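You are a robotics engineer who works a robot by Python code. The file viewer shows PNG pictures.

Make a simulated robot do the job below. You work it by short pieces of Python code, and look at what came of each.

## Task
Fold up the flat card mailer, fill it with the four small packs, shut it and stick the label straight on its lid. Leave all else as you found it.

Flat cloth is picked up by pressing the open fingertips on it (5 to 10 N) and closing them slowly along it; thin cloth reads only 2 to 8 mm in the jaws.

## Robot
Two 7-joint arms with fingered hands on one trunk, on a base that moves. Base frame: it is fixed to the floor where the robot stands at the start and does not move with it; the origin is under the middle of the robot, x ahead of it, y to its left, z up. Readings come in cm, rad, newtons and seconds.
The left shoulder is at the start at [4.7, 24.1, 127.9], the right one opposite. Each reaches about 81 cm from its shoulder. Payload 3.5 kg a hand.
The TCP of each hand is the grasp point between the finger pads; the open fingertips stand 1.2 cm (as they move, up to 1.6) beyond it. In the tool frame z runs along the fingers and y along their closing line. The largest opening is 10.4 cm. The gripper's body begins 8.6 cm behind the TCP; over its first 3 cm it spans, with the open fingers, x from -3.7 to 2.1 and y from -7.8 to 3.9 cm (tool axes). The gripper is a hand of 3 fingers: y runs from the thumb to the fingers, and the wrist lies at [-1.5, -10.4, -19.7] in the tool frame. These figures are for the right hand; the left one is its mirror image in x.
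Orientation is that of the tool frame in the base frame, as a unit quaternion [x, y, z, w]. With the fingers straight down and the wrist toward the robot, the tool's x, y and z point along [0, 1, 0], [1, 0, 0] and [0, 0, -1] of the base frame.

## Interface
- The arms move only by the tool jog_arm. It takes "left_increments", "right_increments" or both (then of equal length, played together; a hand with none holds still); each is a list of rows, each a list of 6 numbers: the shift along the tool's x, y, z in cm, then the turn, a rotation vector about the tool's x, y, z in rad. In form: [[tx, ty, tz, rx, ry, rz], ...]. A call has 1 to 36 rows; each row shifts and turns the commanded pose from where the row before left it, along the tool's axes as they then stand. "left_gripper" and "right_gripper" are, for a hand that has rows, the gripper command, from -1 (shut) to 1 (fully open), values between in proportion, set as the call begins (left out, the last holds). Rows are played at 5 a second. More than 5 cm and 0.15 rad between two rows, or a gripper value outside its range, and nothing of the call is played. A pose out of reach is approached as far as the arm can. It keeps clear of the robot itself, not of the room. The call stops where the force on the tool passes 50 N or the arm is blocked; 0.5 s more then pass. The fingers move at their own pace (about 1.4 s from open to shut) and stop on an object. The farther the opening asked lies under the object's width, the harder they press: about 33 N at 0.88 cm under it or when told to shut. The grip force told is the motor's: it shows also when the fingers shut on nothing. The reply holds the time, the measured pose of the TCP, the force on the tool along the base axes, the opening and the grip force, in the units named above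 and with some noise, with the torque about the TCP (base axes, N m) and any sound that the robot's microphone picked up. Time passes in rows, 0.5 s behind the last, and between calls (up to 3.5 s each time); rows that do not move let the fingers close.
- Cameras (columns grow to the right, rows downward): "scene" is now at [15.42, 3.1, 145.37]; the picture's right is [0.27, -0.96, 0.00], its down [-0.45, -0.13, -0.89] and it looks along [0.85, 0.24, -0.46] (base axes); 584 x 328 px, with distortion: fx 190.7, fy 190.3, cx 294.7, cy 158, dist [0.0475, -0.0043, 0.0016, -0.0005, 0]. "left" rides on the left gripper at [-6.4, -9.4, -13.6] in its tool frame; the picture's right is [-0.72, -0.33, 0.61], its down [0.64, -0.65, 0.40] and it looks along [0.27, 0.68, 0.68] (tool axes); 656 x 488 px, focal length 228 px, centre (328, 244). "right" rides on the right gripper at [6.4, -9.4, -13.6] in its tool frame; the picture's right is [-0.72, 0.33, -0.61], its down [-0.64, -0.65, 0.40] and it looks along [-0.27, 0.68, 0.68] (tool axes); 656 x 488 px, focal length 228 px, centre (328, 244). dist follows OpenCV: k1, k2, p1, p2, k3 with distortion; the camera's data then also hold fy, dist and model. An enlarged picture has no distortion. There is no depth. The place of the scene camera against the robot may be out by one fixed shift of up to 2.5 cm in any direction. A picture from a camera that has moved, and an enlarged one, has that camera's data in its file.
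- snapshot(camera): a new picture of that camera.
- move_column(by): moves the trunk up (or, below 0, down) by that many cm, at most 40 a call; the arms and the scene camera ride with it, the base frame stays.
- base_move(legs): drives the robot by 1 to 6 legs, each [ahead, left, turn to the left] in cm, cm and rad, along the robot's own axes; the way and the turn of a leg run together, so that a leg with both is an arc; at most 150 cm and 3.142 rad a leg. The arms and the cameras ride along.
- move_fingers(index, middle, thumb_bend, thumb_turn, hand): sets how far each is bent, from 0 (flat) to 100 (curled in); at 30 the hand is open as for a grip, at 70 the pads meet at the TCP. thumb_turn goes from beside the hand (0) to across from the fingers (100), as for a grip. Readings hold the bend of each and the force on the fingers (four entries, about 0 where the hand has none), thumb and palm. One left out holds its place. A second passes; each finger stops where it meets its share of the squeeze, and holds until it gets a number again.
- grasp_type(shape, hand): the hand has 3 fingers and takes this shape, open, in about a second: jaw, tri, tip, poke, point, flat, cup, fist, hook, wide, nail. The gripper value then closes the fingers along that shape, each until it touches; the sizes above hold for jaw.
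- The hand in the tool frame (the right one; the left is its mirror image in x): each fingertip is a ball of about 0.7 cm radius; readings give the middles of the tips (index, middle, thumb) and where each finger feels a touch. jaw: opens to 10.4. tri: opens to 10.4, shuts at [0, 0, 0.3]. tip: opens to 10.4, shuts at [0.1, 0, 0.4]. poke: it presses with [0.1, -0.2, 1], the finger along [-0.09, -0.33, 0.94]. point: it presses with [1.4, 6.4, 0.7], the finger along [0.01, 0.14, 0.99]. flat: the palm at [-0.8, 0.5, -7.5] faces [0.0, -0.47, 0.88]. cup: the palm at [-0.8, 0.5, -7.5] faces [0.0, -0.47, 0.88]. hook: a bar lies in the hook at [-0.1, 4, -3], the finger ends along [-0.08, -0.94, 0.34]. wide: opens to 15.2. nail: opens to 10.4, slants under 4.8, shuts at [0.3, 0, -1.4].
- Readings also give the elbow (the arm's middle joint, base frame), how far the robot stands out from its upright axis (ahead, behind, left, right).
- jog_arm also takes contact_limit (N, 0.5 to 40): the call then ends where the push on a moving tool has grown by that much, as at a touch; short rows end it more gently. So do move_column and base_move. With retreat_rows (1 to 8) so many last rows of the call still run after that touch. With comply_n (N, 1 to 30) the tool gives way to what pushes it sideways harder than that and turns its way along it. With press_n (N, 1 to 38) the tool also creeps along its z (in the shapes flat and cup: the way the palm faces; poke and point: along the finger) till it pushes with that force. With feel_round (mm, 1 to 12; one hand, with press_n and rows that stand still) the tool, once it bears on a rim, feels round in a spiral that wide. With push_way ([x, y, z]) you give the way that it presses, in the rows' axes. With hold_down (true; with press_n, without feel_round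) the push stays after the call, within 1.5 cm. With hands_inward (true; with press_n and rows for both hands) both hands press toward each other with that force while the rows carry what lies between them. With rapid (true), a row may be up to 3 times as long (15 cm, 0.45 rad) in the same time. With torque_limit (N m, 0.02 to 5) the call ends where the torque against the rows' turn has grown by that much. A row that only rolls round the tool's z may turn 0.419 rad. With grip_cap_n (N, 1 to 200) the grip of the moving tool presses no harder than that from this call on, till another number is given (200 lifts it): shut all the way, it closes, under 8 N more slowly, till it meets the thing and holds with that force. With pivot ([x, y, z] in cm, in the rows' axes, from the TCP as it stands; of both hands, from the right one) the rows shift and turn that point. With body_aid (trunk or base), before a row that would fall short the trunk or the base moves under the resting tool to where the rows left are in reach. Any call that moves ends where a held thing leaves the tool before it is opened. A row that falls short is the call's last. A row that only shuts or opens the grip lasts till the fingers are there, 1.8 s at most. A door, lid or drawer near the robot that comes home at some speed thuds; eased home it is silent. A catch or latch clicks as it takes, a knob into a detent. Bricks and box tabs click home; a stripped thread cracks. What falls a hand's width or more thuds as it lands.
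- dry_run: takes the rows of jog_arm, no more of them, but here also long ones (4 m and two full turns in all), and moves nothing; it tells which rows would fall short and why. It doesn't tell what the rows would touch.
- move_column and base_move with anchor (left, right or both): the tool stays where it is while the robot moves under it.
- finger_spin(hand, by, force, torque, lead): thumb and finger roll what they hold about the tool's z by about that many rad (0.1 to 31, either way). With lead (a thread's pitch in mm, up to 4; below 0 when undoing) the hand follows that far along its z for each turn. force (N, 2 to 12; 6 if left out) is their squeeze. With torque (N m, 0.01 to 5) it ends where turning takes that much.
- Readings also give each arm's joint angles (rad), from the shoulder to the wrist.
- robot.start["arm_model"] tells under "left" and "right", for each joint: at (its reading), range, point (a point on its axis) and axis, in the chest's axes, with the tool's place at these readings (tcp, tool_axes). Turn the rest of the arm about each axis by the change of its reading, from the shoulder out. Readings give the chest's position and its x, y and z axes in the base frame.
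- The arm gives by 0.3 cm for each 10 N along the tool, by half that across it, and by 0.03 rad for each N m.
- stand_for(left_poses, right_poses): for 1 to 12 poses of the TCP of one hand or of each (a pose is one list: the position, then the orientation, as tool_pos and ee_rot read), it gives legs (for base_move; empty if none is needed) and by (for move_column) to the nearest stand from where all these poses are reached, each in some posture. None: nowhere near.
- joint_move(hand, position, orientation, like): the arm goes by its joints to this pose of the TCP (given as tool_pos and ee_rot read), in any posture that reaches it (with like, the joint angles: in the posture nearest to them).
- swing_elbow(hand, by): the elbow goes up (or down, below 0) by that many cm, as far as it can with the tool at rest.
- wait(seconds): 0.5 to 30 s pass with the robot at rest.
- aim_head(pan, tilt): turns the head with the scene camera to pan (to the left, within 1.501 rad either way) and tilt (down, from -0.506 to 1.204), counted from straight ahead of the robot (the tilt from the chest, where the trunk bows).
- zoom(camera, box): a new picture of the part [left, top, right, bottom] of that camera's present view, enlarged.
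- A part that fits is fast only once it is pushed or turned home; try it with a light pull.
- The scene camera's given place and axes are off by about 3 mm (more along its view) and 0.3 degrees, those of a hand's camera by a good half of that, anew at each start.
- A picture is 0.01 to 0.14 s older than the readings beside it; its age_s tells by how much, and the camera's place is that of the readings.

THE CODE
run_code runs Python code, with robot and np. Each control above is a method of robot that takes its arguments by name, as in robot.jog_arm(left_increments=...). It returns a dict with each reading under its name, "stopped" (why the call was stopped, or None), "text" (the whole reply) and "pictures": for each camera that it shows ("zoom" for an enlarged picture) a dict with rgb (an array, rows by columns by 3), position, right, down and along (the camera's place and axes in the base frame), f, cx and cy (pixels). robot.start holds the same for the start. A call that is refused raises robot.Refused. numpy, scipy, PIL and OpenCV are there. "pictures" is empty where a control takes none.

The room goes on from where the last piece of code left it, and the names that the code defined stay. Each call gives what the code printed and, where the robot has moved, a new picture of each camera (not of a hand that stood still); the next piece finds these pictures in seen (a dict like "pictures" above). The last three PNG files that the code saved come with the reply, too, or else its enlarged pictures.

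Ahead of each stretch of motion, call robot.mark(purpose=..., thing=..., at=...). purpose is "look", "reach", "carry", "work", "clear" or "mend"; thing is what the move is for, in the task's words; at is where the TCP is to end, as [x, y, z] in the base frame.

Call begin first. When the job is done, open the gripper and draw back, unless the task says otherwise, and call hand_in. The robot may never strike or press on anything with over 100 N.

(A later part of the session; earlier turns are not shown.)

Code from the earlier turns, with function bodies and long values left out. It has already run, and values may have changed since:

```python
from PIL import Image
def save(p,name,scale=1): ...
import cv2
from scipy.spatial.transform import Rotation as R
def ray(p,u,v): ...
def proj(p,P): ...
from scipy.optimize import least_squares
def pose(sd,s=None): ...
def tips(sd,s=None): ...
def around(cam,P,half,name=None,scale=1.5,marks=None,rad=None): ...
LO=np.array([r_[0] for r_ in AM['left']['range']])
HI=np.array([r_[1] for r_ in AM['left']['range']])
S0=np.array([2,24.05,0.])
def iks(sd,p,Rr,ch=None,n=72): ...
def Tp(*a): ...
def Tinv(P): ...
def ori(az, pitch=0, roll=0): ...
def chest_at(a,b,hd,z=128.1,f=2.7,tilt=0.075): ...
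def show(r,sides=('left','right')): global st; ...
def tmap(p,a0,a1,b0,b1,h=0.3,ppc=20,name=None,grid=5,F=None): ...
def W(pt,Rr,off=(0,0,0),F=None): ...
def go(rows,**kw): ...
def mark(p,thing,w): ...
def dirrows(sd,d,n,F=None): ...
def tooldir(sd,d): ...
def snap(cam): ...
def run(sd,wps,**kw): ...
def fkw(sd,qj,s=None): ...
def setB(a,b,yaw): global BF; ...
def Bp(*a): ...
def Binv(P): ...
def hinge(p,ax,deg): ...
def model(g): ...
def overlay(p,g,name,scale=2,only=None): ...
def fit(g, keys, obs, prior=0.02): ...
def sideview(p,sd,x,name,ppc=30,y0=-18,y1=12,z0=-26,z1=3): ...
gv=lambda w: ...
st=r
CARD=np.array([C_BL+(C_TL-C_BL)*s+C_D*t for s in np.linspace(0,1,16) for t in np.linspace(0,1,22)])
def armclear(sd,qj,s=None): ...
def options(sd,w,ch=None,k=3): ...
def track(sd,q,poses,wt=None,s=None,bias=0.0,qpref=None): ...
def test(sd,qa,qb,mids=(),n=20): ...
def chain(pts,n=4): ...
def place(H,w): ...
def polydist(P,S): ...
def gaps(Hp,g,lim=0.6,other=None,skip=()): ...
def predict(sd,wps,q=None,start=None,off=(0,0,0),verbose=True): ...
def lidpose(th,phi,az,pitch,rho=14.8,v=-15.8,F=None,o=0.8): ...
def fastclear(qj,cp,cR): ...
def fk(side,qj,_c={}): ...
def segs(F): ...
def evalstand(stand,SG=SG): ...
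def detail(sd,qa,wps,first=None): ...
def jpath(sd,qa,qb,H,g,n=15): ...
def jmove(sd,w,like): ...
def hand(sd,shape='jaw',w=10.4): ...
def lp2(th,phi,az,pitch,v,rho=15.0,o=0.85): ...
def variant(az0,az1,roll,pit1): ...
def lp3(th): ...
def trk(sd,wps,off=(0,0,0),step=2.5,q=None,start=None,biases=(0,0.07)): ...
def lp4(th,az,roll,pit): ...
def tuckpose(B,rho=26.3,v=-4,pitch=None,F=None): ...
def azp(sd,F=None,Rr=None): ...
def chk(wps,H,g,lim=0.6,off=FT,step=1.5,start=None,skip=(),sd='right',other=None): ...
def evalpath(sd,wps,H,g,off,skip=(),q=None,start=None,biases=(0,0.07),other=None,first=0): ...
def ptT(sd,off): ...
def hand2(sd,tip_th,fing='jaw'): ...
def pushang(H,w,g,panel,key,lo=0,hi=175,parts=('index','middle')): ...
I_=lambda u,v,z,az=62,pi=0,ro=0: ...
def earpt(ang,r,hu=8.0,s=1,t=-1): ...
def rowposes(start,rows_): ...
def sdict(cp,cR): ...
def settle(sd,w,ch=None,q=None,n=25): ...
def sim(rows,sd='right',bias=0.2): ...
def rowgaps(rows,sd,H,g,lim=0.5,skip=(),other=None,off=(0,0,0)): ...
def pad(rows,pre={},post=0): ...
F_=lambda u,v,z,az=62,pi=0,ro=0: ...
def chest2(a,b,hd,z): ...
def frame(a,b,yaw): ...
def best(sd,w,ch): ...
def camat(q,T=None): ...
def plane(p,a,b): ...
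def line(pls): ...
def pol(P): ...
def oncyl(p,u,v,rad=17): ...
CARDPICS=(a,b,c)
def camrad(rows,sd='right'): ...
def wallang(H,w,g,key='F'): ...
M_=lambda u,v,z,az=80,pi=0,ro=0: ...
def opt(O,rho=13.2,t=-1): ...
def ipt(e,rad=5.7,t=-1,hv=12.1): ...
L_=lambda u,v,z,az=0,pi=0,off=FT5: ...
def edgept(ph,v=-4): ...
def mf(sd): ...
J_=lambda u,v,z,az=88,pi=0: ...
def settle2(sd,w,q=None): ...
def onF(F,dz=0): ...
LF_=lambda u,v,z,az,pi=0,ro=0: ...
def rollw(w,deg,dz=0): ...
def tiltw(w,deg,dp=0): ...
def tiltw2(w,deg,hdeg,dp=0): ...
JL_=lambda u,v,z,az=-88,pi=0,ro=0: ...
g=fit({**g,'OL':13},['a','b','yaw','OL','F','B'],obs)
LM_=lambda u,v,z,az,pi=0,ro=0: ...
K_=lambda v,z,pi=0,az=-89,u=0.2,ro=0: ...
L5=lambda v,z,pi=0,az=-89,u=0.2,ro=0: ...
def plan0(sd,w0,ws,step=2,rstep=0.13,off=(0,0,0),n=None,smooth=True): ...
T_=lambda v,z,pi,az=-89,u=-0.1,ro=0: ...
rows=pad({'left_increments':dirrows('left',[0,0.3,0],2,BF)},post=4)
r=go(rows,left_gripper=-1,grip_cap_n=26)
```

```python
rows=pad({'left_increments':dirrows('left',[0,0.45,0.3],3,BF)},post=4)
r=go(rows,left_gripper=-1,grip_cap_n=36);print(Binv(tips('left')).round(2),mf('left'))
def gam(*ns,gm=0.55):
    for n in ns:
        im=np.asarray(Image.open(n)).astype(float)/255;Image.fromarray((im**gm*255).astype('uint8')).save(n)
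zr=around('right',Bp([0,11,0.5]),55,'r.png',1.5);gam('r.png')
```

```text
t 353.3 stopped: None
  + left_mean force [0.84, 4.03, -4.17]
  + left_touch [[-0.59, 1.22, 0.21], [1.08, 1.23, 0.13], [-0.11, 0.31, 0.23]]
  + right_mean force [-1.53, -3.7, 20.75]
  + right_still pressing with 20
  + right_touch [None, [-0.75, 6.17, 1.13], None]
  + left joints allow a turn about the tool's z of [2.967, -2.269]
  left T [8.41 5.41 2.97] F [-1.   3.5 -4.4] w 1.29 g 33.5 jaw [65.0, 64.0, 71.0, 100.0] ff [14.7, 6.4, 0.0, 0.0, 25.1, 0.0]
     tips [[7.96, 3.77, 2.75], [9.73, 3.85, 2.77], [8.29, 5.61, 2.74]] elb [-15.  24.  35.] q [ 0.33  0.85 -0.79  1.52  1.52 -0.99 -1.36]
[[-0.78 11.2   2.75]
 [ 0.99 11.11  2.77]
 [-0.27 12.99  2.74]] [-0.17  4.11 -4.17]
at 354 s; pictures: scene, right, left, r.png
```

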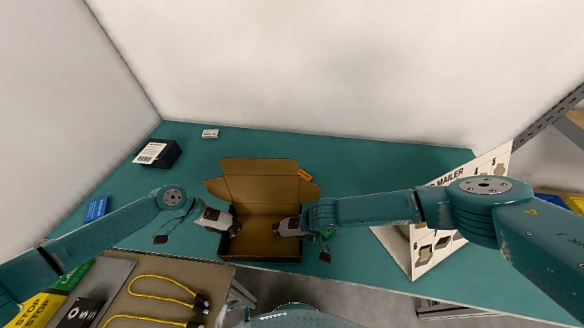

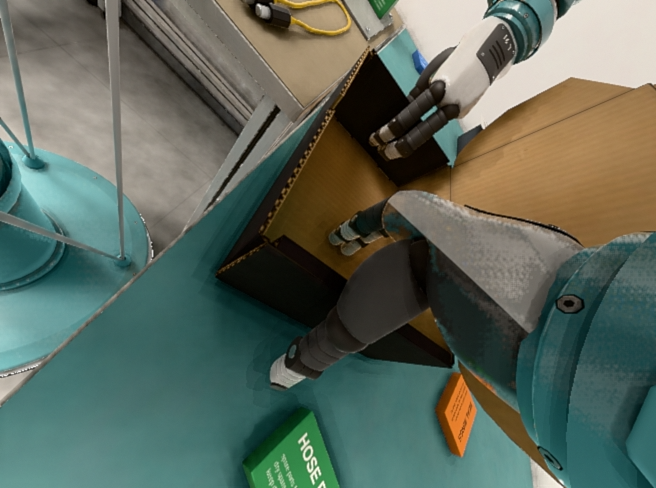

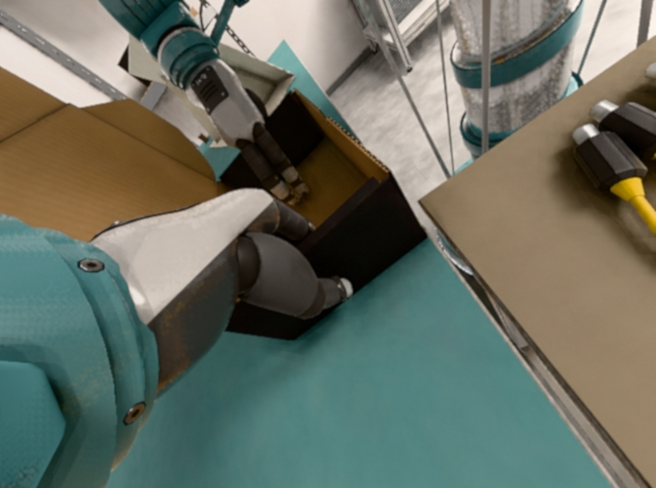

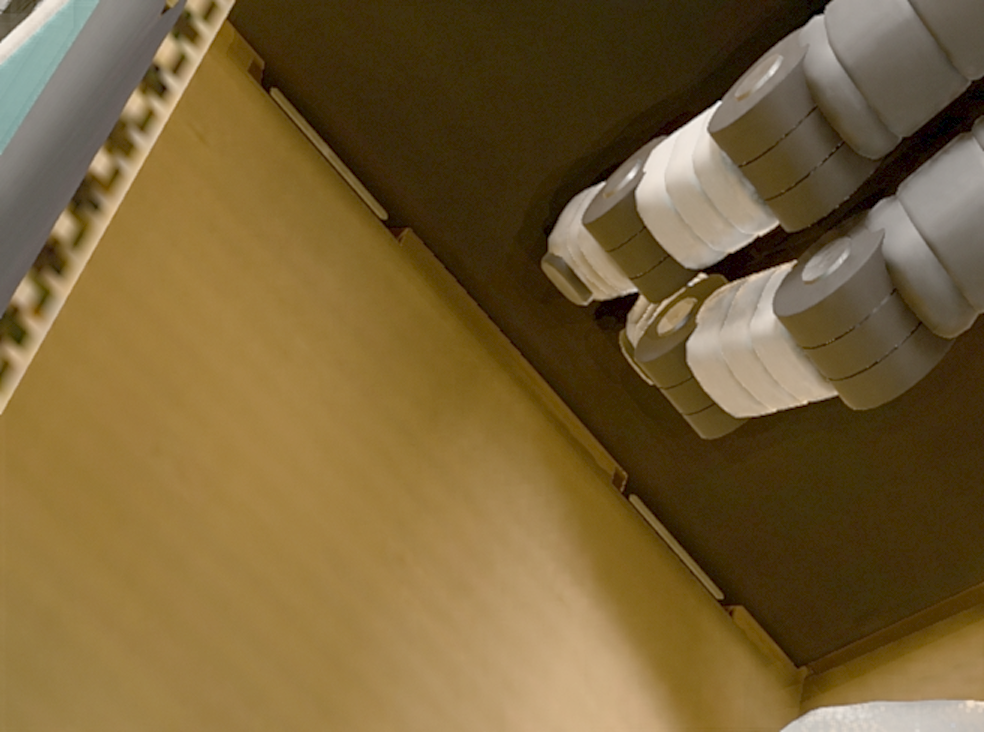

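```python
mark('work','mailer left wall tabs',pose('left')[0]-[0,0,0.4])
r=go({'left_increments':[[0]*6]*8},press_n=22,push_way=tooldir('left',[0,0,-1]));print(Binv(tips('left')).round(2),mf('left'));print(r['text'][-400:])
zr=around('right',Bp([0,11,0.5]),55,'r.png',1.5);gam('r.png')
```

```text
t 355.7 stopped: None
  + left_mean force [-1.28, 8.8, 17.6]
  + left_touch [[-0.58, 1.23, 0.22], [0.97, 1.19, 0.19], [-0.07, 0.25, 0.11]]
  + right_mean force [-0.55, -3.46, 19.14]
  + right_still pressing with 20
  + right_touch [None, [-0.76, 6.24, 1.13], [0.63, -3.36, -5.3]]
  + left joints allow a turn about the tool's z of [2.967, -2.094]
  + heard click, click
  left T [8.65 5.4  2.8 ] F [-5.2  9.6 21.6] w 1.29 g 32.6 jaw [65.0, 64.0, 71.0, 100.0] ff [18.1, 7.1, 0.0, 0.1, 35.8, 0.0]
     tips [[8.19, 3.77, 2.6], [9.79, 3.83, 2.58], [8.57, 5.64, 2.68]] elb [-15.  24.  34.] q [ 0.33  0.84 -0.78  1.5   1.53 -0.99 -1.39]
[[-0.55 11.17  2.6 ]
 [ 1.05 11.08  2.58]
 [ 0.01 12.99  2.68]] [-3.39  8.22 17.6 ]
lbow: [56.69, -9.52, 117.57]
left joints allow a turn about the tool's z of: [2.967, -2.094]
trunk travel left (down, up): [-43.5, 31.9]
robot x, y, heading: [36.96, 26.19, -0.278]
stands out: [39.7, 24.0, 52.6, 35.7]
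chest position: [38.46, 25.58, 134.19]
chest axes: [[0.9597, -0.2778, -0.0428], [0.2781, 0.9606, 0.0004], [0.041, -0.0122, 0.9991]]
head pan, tilt: [0.051, 0.848]
heard: click, click
at 357 s; pictures: scene, right, r.png
```

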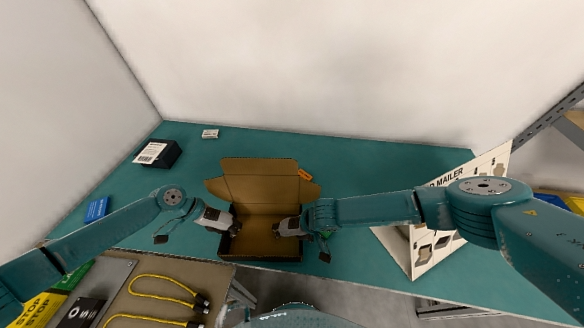

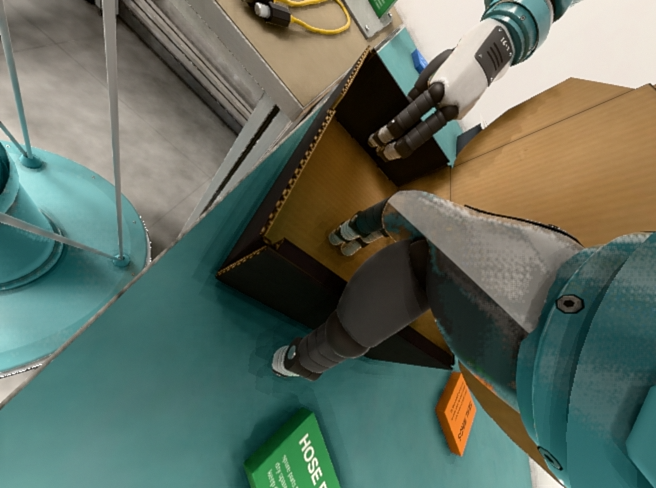

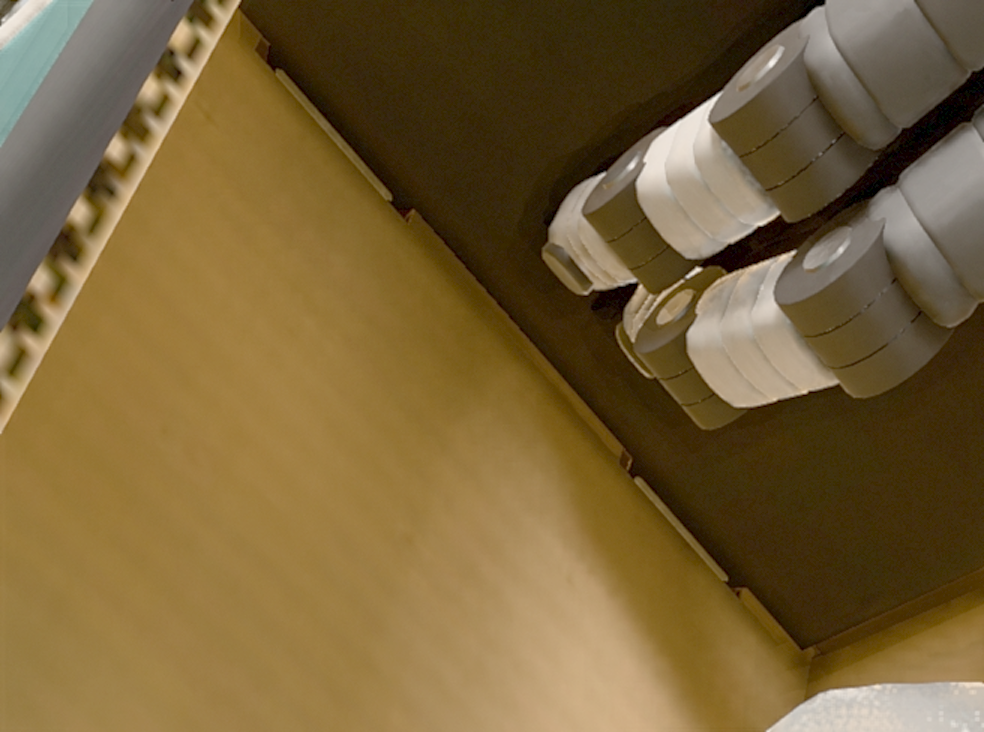

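```python
g.update(OL=90,SL=90,IL=90,FL=90,BL=90,F=85,B=85);G=dict(g)
zb=around('scene',Tp(12.6,55,1),22,'b.png',1.5)
zw=around('scene',Tp(57,32,1),20,'w.png',1.5)
zlab=around('scene',Tp(37,47,6),32,'lab.png',1.5)
```

```text
at 362 s; pictures: b.png, w.png, lab.png
```

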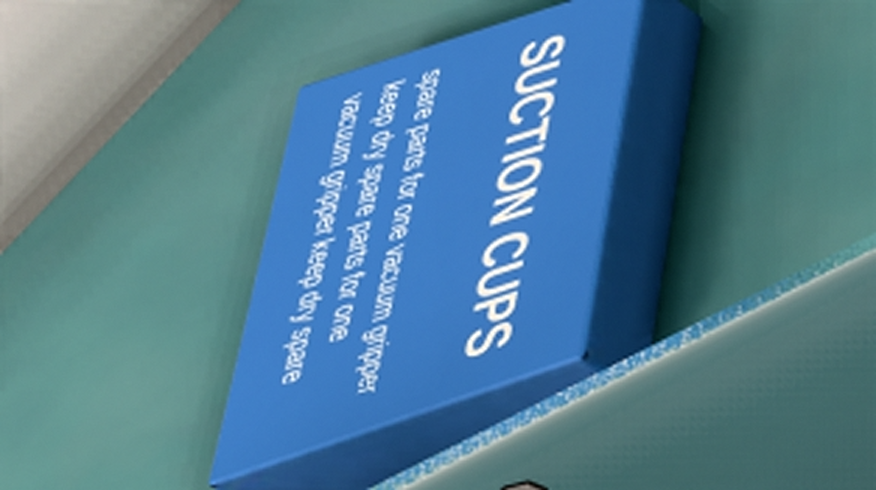

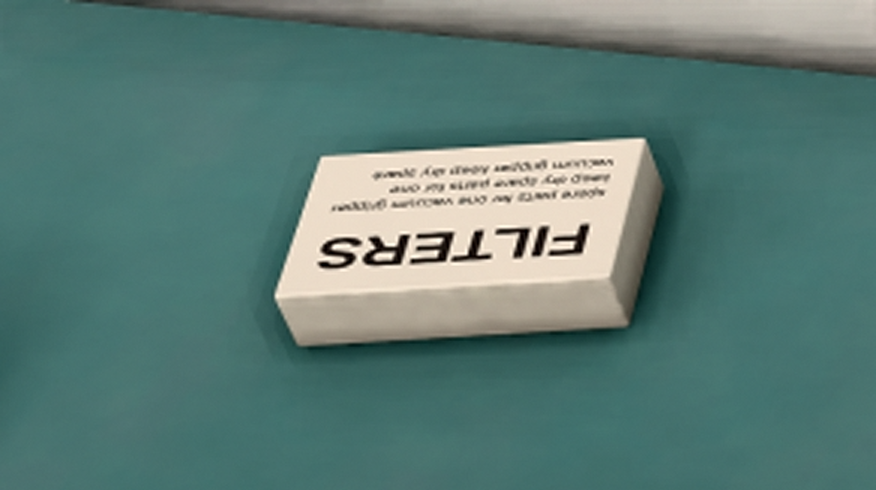

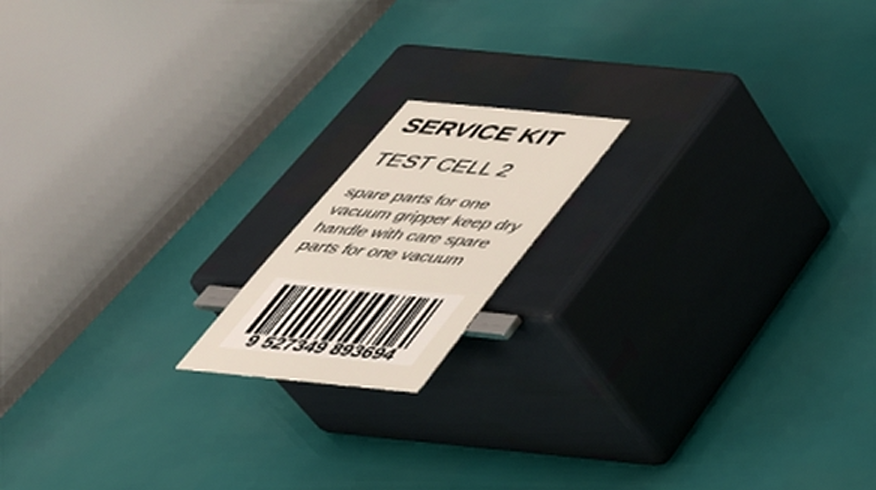

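```python
zg=around('right',Tp(15,-28.3,1),150,'g.png',1.5)
zo=around('scene',Tp(35,-17.6,1),25,'o.png',1.5)
print(type(CARDPICS),len(CARDPICS))
ims=[np.asarray(p['rgb'] if isinstance(p,dict) else p).astype('uint8') for p in (CARDPICS.values() if isinstance(CARDPICS,dict) else CARDPICS)]
print([i.shape for i in ims])
Image.fromarray(np.vstack([cv2.resize(i,(900,int(900*i.shape[0]/i.shape[1])),interpolation=cv2.INTER_CUBIC) for i in ims])).save('c.png')
```

```text
<class 'tuple'> 3
[(327, 584, 3), (327, 584, 3), (327, 584, 3)]
at 366 s; pictures: g.png, o.png, c.png
```

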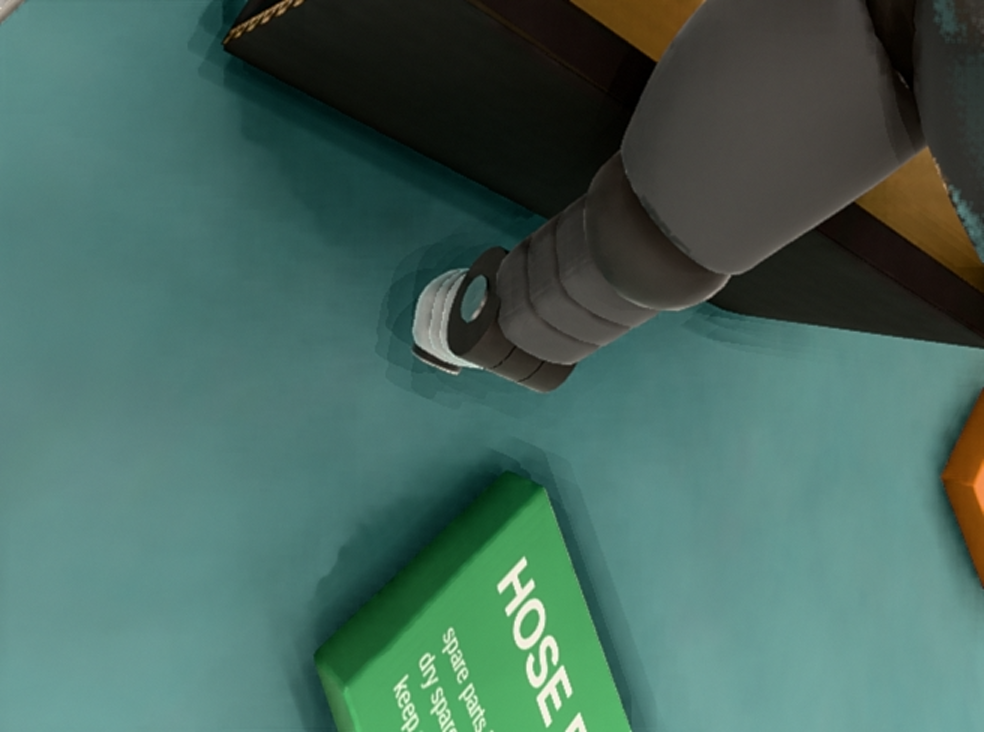

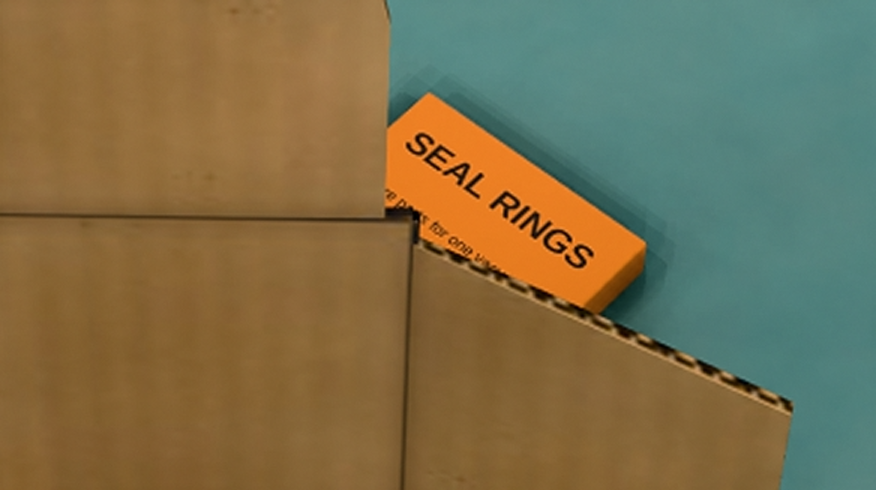

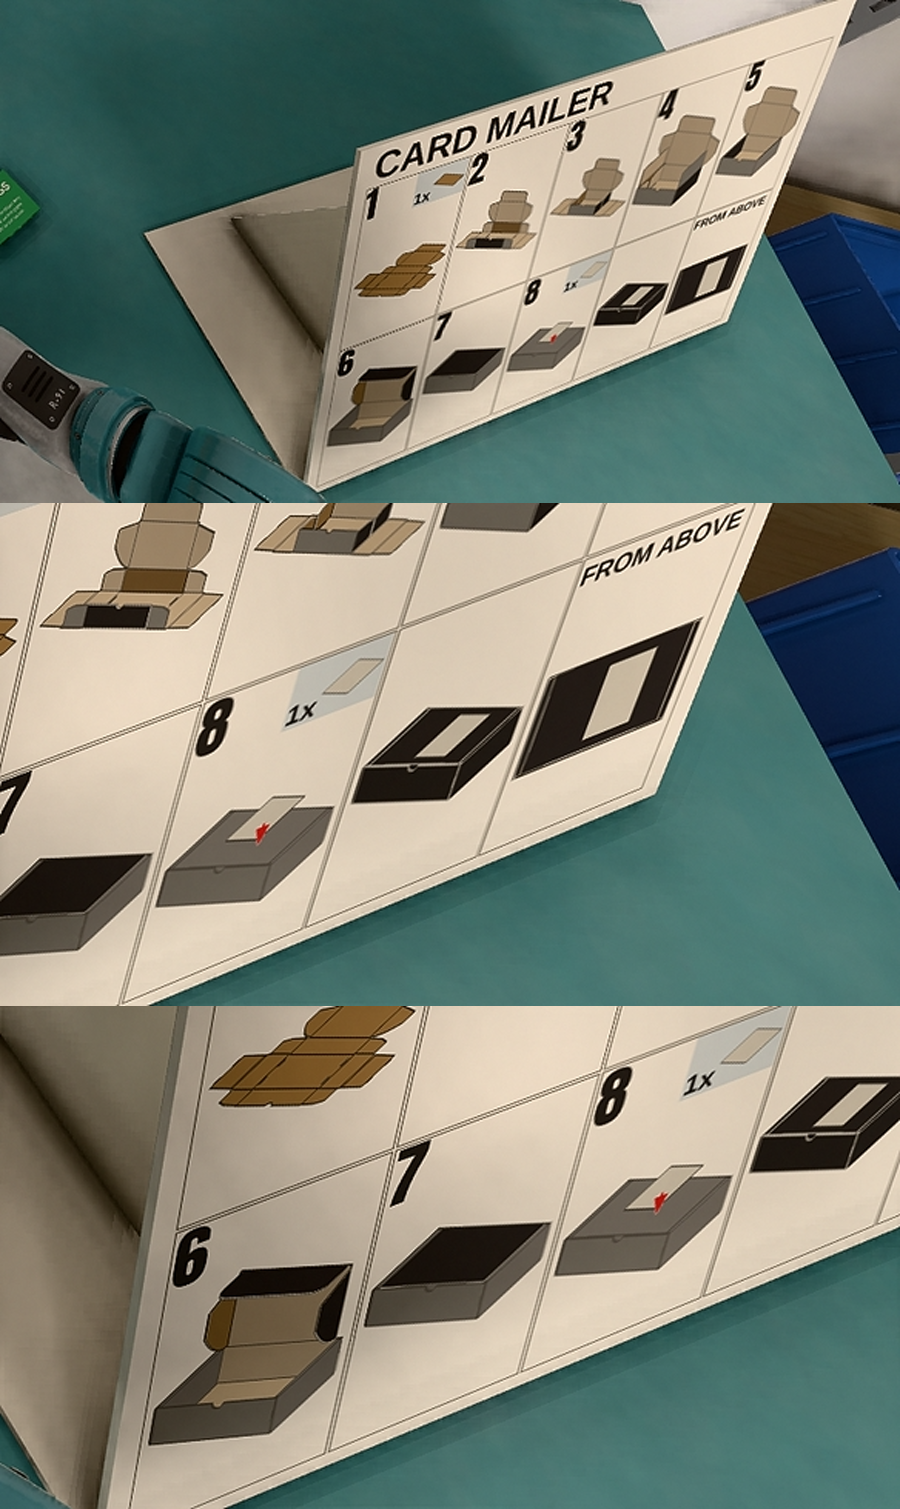

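```python
def cub(x,s):
    a,b,yaw,L,Wd,H=x[:6];return np.array([a,b,0])+R.from_euler('z',yaw,degrees=True).apply([s[0]*L/2,s[1]*Wd/2,s[2]*H])
def fitcub(x0,obs,pr=0.003,fix={}):
    x0=np.array(x0,float)
    def f(x):
        o=[]
        for p,sc,s,u,v in obs:
            oo,d=ray(p,(u+.5)/sc-.5,(v+.5)/sc-.5);o+=list((np.eye(3)-np.outer(d,d))@(Tp(cub(x,s))-oo))
        return np.r_[o,pr*(x-x0),[10*(x[k]-v) for k,v in fix.items()]]
    s=least_squares(f,x0);print(s.x.round(2),'err',np.linalg.norm(s.fun[:3*len(obs)].reshape(-1,3),axis=1).round(2));return s.x
def drawcub(p,xs,name,scale=1.5):
    im=cv2.resize(np.asarray(p['rgb']).astype('uint8'),None,fx=scale,fy=scale,interpolation=cv2.INTER_CUBIC)
    for x in xs:
        C=[(-1,-1),(1,-1),(1,1),(-1,1)]
        for i in range(4):
            for s1,s2 in (((*C[i],1),(*C[(i+1)%4],1)),((*C[i],0),(*C[(i+1)%4],0)),((*C[i],0),(*C[i],1))):
                uv=(proj(p,np.linspace(Tp(cub(x,s1)),Tp(cub(x,s2)),6))+.5)*scale-.5
                if np.abs(uv).max()<2e4: cv2.polylines(im,[np.round(uv*8).astype('int32')],False,(255,0,255),1,cv2.LINE_AA,3)
    Image.fromarray(im).save(name)
# x: a,b,yaw,L(along yaw),W,H
WH=fitcub([57,32,5,5,8,2],[(zw,1.5,(1,1,1),322,156),(zw,1.5,(1,-1,1),644,139),(zw,1.5,(-1,-1,1),611,277),(zw,1.5,(-1,1,1),275,297),(zw,1.5,(-1,1,0),299,347),(zw,1.5,(-1,-1,0),629,325),(zw,1.5,(1,-1,0),664,186)])
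BLU=fitcub([12.6,55,30,8,6,2],[(zb,1.5,(1,1,1),302,87),(zb,1.5,(-1,-1,1),586,357),(zb,1.5,(-1,1,1),210,488),(zb,1.5,(1,-1,0),703,24),(zb,1.5,(-1,-1,0),650,385)][:4])
DIS=fitcub([40,47,0,12,12,8],[(zlab,1.5,(1,1,1),398,45),(zlab,1.5,(1,-1,1),738,73),(zlab,1.5,(-1,-1,1),550,318),(zlab,1.5,(-1,1,1),190,283),(zlab,1.5,(1,-1,0),832,227),(zlab,1.5,(-1,-1,0),662,465),(zlab,1.5,(-1,1,0),322,430)])
LAB=fitcub([37,47,0,12,7.5,8],[(zlab,1.5,(1,1,1),407,100),(zlab,1.5,(1,-1,1),630,120),(zlab,1.5,(-1,-1,1),418,393),(zlab,1.5,(-1,1,1),176,369)],fix={5:DIS[5]+0.1})
zb2=around('scene',Tp(12.6,55,1),32);drawcub(zb2,[BLU],'b.png')
pr=snap('right');save(pr,'r.png',2)
zo2=around('right',Tp(35,-17.6,1),60,'o.png',1.5)
```

```text
[57.73 31.92 11.8   4.97  7.53  1.52] err [0.03 0.04 0.03 0.01 0.02 0.01 0.01]
[12.92 54.71 32.21  8.57  5.45  1.69] err [0.04 0.04 0.03 0.04]
[39.31 46.6  -0.64 10.83 11.97  7.26] err [0.07 0.08 0.01 0.08 0.06 0.07 0.02]
[36.37 46.68 -0.11 11.63  7.74  7.36] err [0.04 0.02 0.04 0.03]
at 372 s; pictures: b.png, r.png, o.png
```

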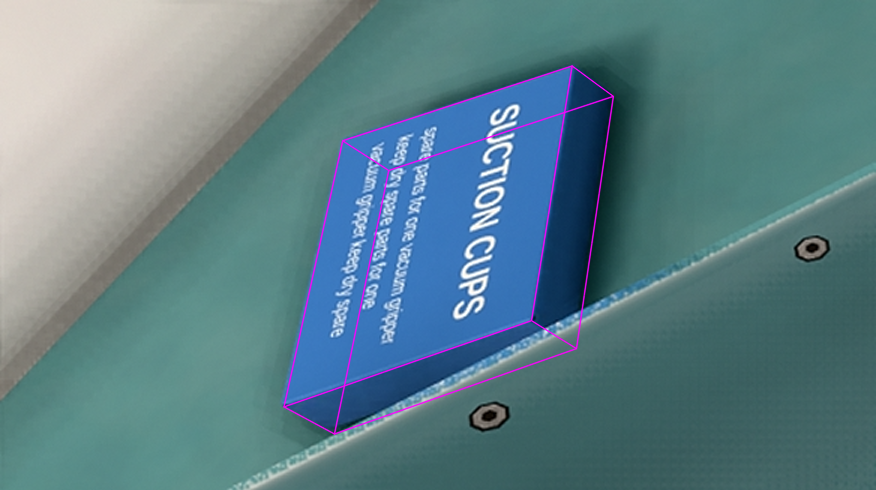

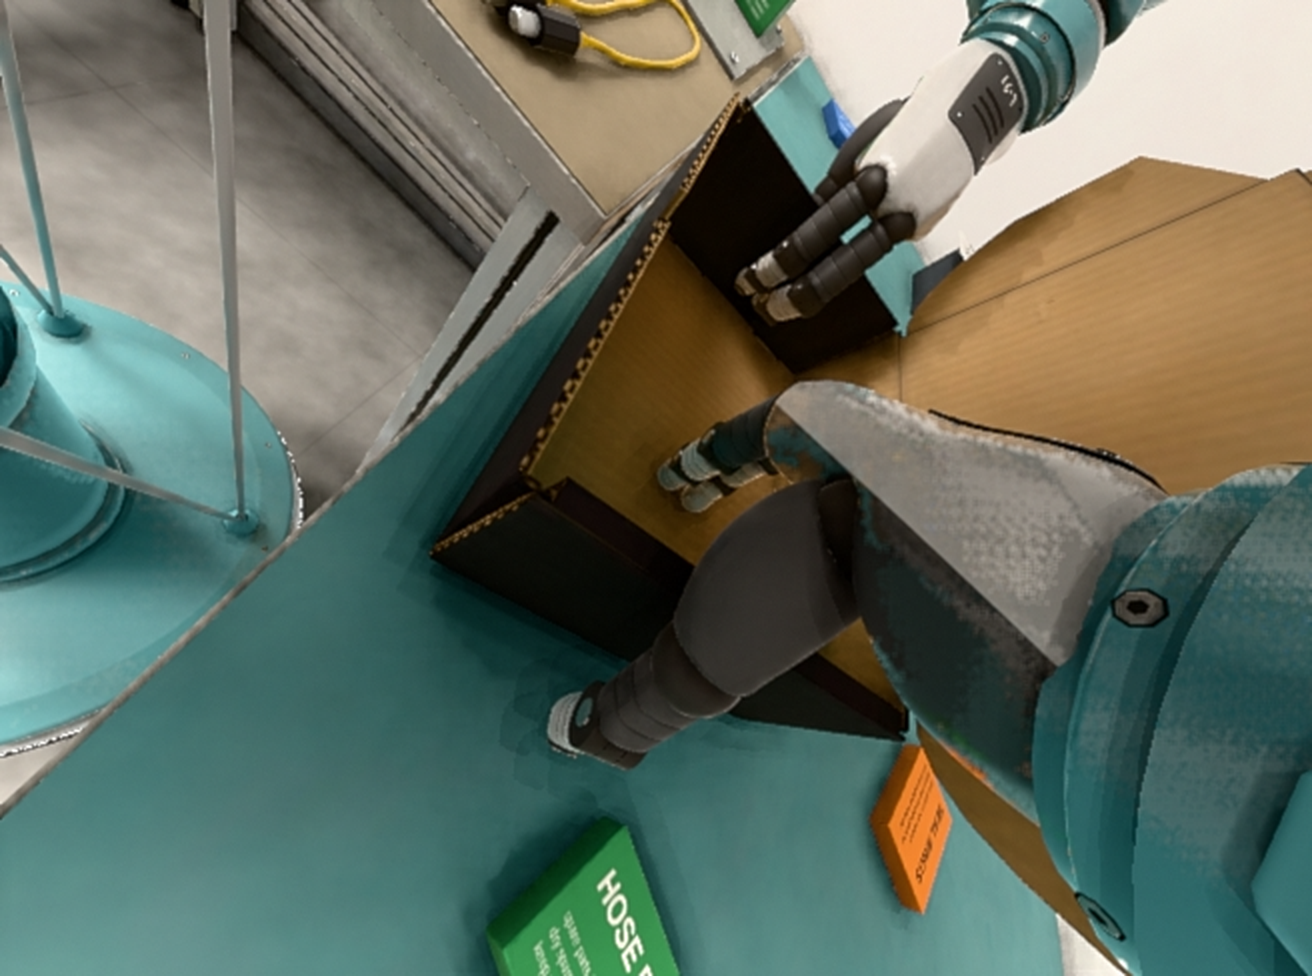

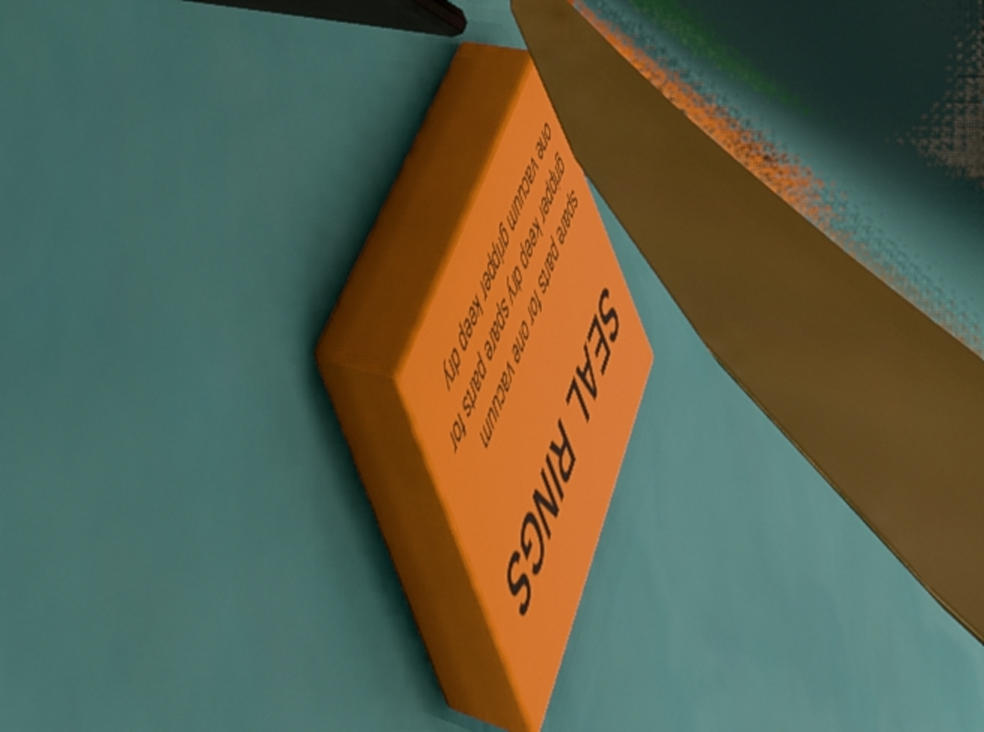

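```python
ORA=fitcub([35,-17.6,-33,5,8,1.6],[(zo2,1.5,(-1,-1,1),395,378),(zo2,1.5,(-1,-1,0),316,355),(zo2,1.5,(-1,1,1),527,52),(zo2,1.5,(-1,1,0),462,43),(zo2,1.5,(1,1,1),654,355),(zo2,1.5,(1,-1,0),449,707)])
ORA2=fitcub(ORA,[(zo,1.5,(1,1,1),430,93),(zo,1.5,(1,-1,1),646,241),(zo,1.5,(1,-1,0),645,268)],fix={3:ORA[3],5:ORA[5]})
GRN=fitcub([15,-28.3,53,4.5,8,1.6],[(zg,1.5,(1,1,1),545,486),(zg,1.5,(1,1,0),510,472),(zg,1.5,(-1,1,1),341,690),(zg,1.5,(-1,1,0),315,657),],fix={4:8.0})
ps=snap('scene');im=tmap(ps,-25,66,-60,70,0,8,'map.png',10);save(ps,'s.png',2)
print(CARD.min(0),CARD.max(0),CARD.shape)
```

```text
[ 35.89 -17.27 -35.06   5.17   6.95   1.1 ] err [0.01 0.02 0.06 0.02 0.06 0.03]
[ 35.52 -18.01 -35.2    5.17   6.95   1.1 ] err [0.   0.03 0.03]
[ 15.56 -28.09  53.47   4.51   8.     1.22] err [0.02 0.02 0.02 0.02]
[  1.94 -85.56   0.  ] [ 37.69 -43.27  26.49] (352, 3)
at 374 s; pictures: map.png, s.png
```

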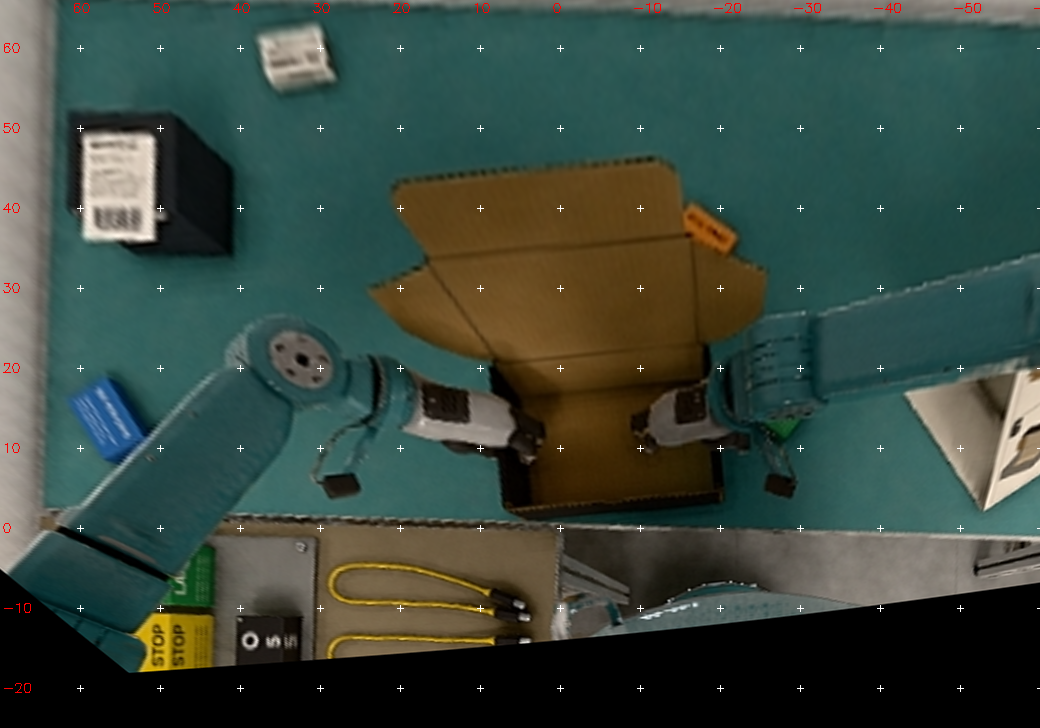

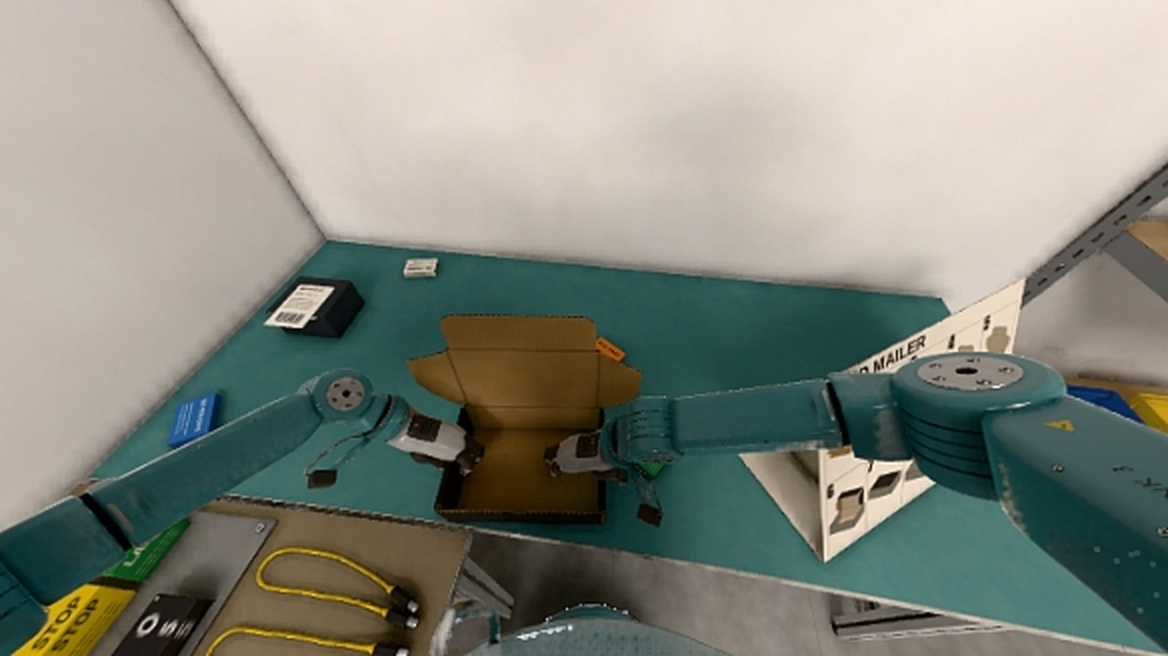

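```python
def PL(w): return [float(x) for x in w[0]]+[float(x) for x in w[1].as_quat()]
def sf(L=None,Rt=None):
    kw={}
    if L: kw['left_poses']=[PL(w) for w in L]
    if Rt: kw['right_poses']=[PL(w) for w in Rt]
    r=robot.stand_for(**kw);x,y,h=st['robot x, y, heading']
    for l in r.get('legs') or []:
        th=l[2];d=R.from_rotvec([0,0,h+th/2]).apply([l[0],l[1],0])*np.sinc(th/2/np.pi);x+=d[0];y+=d[1];h+=th
    print(r['text'][:200].replace('\n',' | '),'->',Tinv([x,y,0])[:2].round(1),round(np.degrees(h+0.342),1));return r
GP=lambda a,b,z,az,pi=0,ro=0:W([a,b,z],ori(az,pi,ro),[0,0,0.35])
for w in [GP(57.7,31.9,1,12,0),GP(57.7,31.9,1,12,7),GP(57.7,31.9,1,102,0,-40),GP(57.7,31.9,1,102,0,40),GP(57.7,31.9,1,-78,0,40),GP(57.7,31.9,1,-78,0,-40),GP(12.9,54.7,1,32,0),GP(12.9,54.7,1,-58,0),GP(12.9,54.7,1,122,0)]:
    print('wrist',Tinv(w[0]+w[1].apply([1.5,-10.4,-19.7])).round(0),end=' ');sf(L=[w])
print(S0,robot.start['chest position'],robot.start['chest axes'],robot.start['trunk travel left (down, up)'])
```

```text
wrist [47. 31. 21.] legs: None | by: None -> [-24.5 -21.7] 3.7
wrist [45. 31. 20.] legs: None | by: None -> [-24.5 -21.7] 3.7
wrist [46. 19. 15.] legs: [[0.0, 7.5, 0.0], [0.0, 0.0, -0.524]] | by: -30.0 -> [-25.  -14.2] -26.4
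wrist [71. 24. 17.] legs: None | by: None -> [-24.5 -21.7] 3.7
wrist [44. 40. 17.] legs: None | by: None -> [-24.5 -21.7] 3.7
wrist [69. 45. 15.] legs: None | by: None -> [-24.5 -21.7] 3.7
wrist [ 3. 50. 21.] legs: [[0.0, 7.5, 0.0]] | by: -20.0 -> [-25.  -14.2] 3.7
wrist [ 9. 64. 21.] legs: None | by: None -> [-24.5 -21.7] 3.7
wrist [17. 45. 21.] legs: [[0.0, 7.5, 0.0], [0.0, 0.0, -0.262]] | by: -20.0 -> [-25.  -14.2] -11.3
[ 2.   24.05  0.  ] [2.72, 0.03, 128.11] [[0.9972, 0.0, -0.0753], [0.0, 1.0, 0.0], [0.0753, 0.0, 0.9972]] [-37.5, 37.9]
at 379 s; pictures: scene
```

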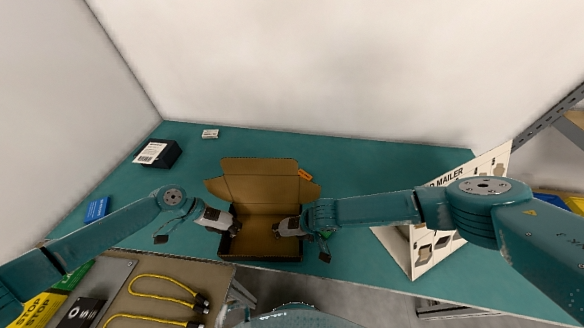

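```python
def chest3(a,b,hd,z):
    t=0.075*((166-z)/37.9)**3;return chest_at(a,b,hd,z,36*np.sin(t),t)
for a in (44,48,52,56,60,64,68):
    print(a,end=' ');sf(L=[GP(a,0,1,0,0)])
for b in (50,55,60,65):
    print('b',b,end=' ');sf(L=[GP(25,b,12,45,0)])
w=GP(57.7,31.9,1,102,0,-40)
for z in (114,104,94): ch=chest3(-25,-14.2,-26.4,z);print(z,best('left',w,ch),Tinv(ch[0]+ch[1]@S0).round(1))
```

```text
44 legs: [] | by: -30.0 -> [-24.5 -21.7] 3.7
48 legs: [] | by: -40.0 -> [-24.5 -21.7] 3.7
52 legs: [[7.5, 0.0, 0.0], [0.0, 0.0, -0.262]] | by: -20.0 -> [-17.  -21.2] -11.3
56 legs: [[7.5, 0.0, 0.0], [0.0, 0.0, -0.524]] | by: -20.0 -> [-17.  -21.2] -26.4
60 legs: [[7.5, 0.0, 0.0], [0.0, 0.0, -1.047]] | by: -20.0 -> [-17.  -21.2] -56.3
64 legs: [[7.5, 0.0, 0.0], [0.0, 0.0, -1.047]] | by: -20.0 -> [-17.  -21.2] -56.3
68 legs: [[15.0, -7.5, 0.0], [0.0, 0.0, -1.047]] | by: -10.0 -> [ -9.  -28.2] -56.3
b 50 legs: [[0.0, 7.5, 0.0], [0.0, 0.0, -0.262]] | by: -20.0 -> [-25.  -14.2] -11.3
b 55 legs: [[0.0, 7.5, 0.0], [0.0, 0.0, -0.262]] | by: -20.0 -> [-25.  -14.2] -11.3
b 60 legs: [[0.0, 7.5, 0.0], [0.0, 0.0, -0.262]] | by: -20.0 -> [-25.  -14.2] -11.3
b 65 legs: None | by: None -> [-24.5 -21.7] 3.7
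114 d58 m0.5 [-6.3  3.4 33.6]
104 d52 m0.8 [-2.2  1.3 23.4]
94 d48 m0.5 [ 3.1 -1.3 13. ]
at 385 s; pictures: scene
```

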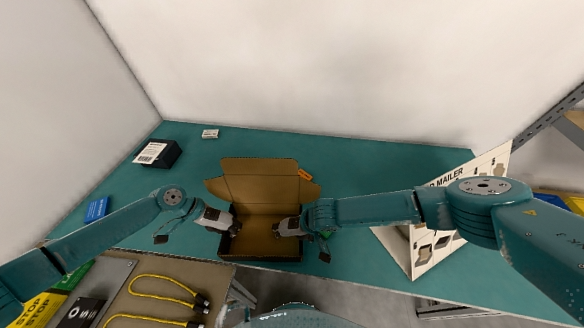

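```python
print(LO,HI)
def armseg(sd,q,ch):
    p,Rr,P=fkw(sd,q,sdict(*ch));P=Tinv(P);return np.vstack([np.c_[np.linspace(P[1],P[3],10),np.full(10,6.0)],np.c_[np.linspace(P[3],P[5],10),np.linspace(6,4.5,10)]])
def boxclear(S,g):
    m=model(g);return min((polydist(m[k],S[:,:3])-S[:,3]).min() for k in ('lid','tuck','DL','DR','F','OL','OR'))
G['lid']=2;g=dict(G)
cands={'s0':GP(57.7,31.9,1,12,0),'s7':GP(57.7,31.9,1,12,7),'l30':GP(57.7,31.9,1,102,0,-30),'r40':GP(57.7,31.9,1,-78,0,40)}
for (a,b) in ((-19,-19),(-17,-21.5),(-23,-17)):
  for hd in (-10,-20,-30,-40):
    for z in (114,108,102):
        ch=chest3(a,b,hd,z);o=[]
        for k,w in cands.items():
            sol,d=iks('left',*w,ch,n=24)
            if not sol: o.append('%s X%.0f'%(k,d));continue
            q=min(sol,key=lambda x:((x[0]-(LO+HI)/2)**2).sum())[0];S=armseg('left',q,ch)
            o.append('%s d%.0f m%.1f c%.0f/%.0f'%(k,d,np.minimum(q-LO,HI-q).min(),boxclear(S,g),boxclear(S,{**g,'b':-16})))
        if any('d' in x for x in o): print((a,b,hd,z),o)
```

```text
[-1.15 -0.4  -2.57  0.03 -2.86 -2.01 -3.  ] [2.97 2.57 2.57 2.51 2.86 2.01 3.  ]
(-19, -19, -10, 108) ['s0 X59', 's7 d56 m0.7 c-1/6', 'l30 d56 m0.7 c-5/1', 'r40 X61']
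(-19, -19, -10, 102) ['s0 d56 m0.7 c-3/4', 's7 d54 m0.8 c0/6', 'l30 d52 m0.5 c-5/-1', 'r40 X58']
(-19, -19, -20, 114) ['s0 X60', 's7 d58 m0.4 c0/6', 'l30 d57 m0.6 c-4/0', 'r40 X63']
(-19, -19, -20, 108) ['s0 d57 m0.6 c-3/3', 's7 d55 m0.8 c-2/4', 'l30 d53 m0.6 c-5/-2', 'r40 X60']
(-19, -19, -20, 102) ['s0 d55 m0.7 c-4/2', 's7 d53 m0.8 c-3/2', 'l30 d50 m0.5 c-5/-5', 'r40 d58 m0.3 c-4/1']
(-19, -19, -30, 114) ['s0 X59', 's7 d57 m0.6 c-1/4', 'l30 d55 m0.8 c-5/-3', 'r40 X63']
(-19, -19, -30, 108) ['s0 d57 m0.6 c-4/1', 's7 d55 m0.8 c-5/1', 'l30 d52 m0.7 c-5/-5', 'r40 X61']
(-19, -19, -30, 102) ['s0 d55 m0.7 c-5/-3', 's7 d53 m0.7 c-6/-2', 'l30 d50 m0.6 c-5/-5', 'r40 X59']
(-19, -19, -40, 114) ['s0 X59', 's7 d57 m0.5 c-3/1', 'l30 d55 m0.9 c-5/-4', 'r40 X64']
(-19, -19, -40, 108) ['s0 d58 m0.4 c-5/-2', 's7 d56 m0.7 c-5/-4', 'l30 d52 m0.8 c-6/-6', 'r40 X62']
(-19, -19, -40, 102) ['s0 d57 m0.6 c-5/-6', 's7 d55 m0.6 c-5/-5', 'l30 d51 m0.7 c-6/-5', 'r40 X62']
(-17, -21.5, -10, 114) ['s0 X61', 's7 X59', 'l30 d58 m0.2 c-2/3', 'r40 X64']
(-17, -21.5, -10, 108) ['s0 d58 m0.3 c-2/3', 's7 d56 m0.7 c-3/4', 'l30 d55 m0.7 c-5/-2', 'r40 X61']
(-17, -21.5, -10, 102) ['s0 d55 m0.7 c-4/2', 's7 d53 m0.8 c-2/4', 'l30 d51 m0.5 c-5/-3', 'r40 X59']
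(-17, -21.5, -20, 114) ['s0 X59', 's7 d58 m0.5 c-1/4', 'l30 d56 m0.7 c-6/-2', 'r40 X63']
(-17, -21.5, -20, 108) ['s0 d57 m0.6 c-4/1', 's7 d55 m0.8 c-3/2', 'l30 d53 m0.7 c-6/-5', 'r40 X61']
(-17, -21.5, -20, 102) ['s0 d55 m0.7 c-6/-1', 's7 d53 m0.8 c-5/0', 'l30 d50 m0.5 c-6/-5', 'r40 X59']
(-17, -21.5, -30, 114) ['s0 X59', 's7 d57 m0.6 c-2/3', 'l30 d55 m0.8 c-5/-4', 'r40 X63']
(-17, -21.5, -30, 108) ['s0 d57 m0.6 c-5/-2', 's7 d55 m0.8 c-5/-3', 'l30 d52 m0.7 c-5/-6', 'r40 X61']
(-17, -21.5, -30, 102) ['s0 d56 m0.6 c-5/-5', 's7 d54 m0.6 c-6/-5', 'l30 d49 m0.7 c-6/-5', 'r40 X60']
(-17, -21.5, -40, 114) ['s0 X59', 's7 d58 m0.5 c-5/1', 'l30 d54 m0.9 c-5/-4', 'r40 X64']
(-17, -21.5, -40, 108) ['s0 d58 m0.3 c-6/-2', 's7 d56 m0.7 c-5/-5', 'l30 d52 m0.9 c-5/-6', 'r40 X63']
(-17, -21.5, -40, 102) ['s0 d58 m0.5 c-5/-5', 's7 d56 m0.6 c-6/-5', 'l30 d51 m0.7 c-5/-5', 'r40 X63']
(-23, -17, -10, 102) ['s0 d58 m0.2 c-2/5', 's7 d56 m0.7 c0/7', 'l30 d55 m0.6 c-5/2', 'r40 X60']
(-23, -17, -20, 108) ['s0 X59', 's7 d57 m0.5 c-2/5', 'l30 d57 m0.7 c-5/0', 'r40 X62']
(-23, -17, -20, 102) ['s0 d57 m0.6 c-4/2', 's7 d55 m0.8 c-1/5', 'l30 d53 m0.5 c-5/-1', 'r40 X60']
(-23, -17, -30, 114) ['s0 X61', 's7 X59', 'l30 d58 m0.4 c-2/2', 'r40 X64']
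(-23, -17, -30, 108) ['s0 X59', 's7 d57 m0.6 c-4/3', 'l30 d55 m0.7 c-5/-3', 'r40 X62']
(-23, -17, -30, 102) ['s0 d57 m0.5 c-5/-0', 's7 d55 m0.8 c-4/2', 'l30 d52 m0.6 c-6/-4', 'r40 X61']
(-23, -17, -40, 114) ['s0 X61', 's7 X59', 'l30 d57 m0.6 c-5/-1', 'r40 X65']
(-23, -17, -40, 108) ['s0 X59', 's7 d58 m0.5 c-5/-1', 'l30 d55 m0.8 c-5/-6', 'r40 X63']
(-23, -17, -40, 102) ['s0 X59', 's7 d57 m0.7 c-5/-5', 'l30 d53 m0.7 c-5/-6', 'r40 X63']
at 385 s; pictures: none, as the robot has not moved
```

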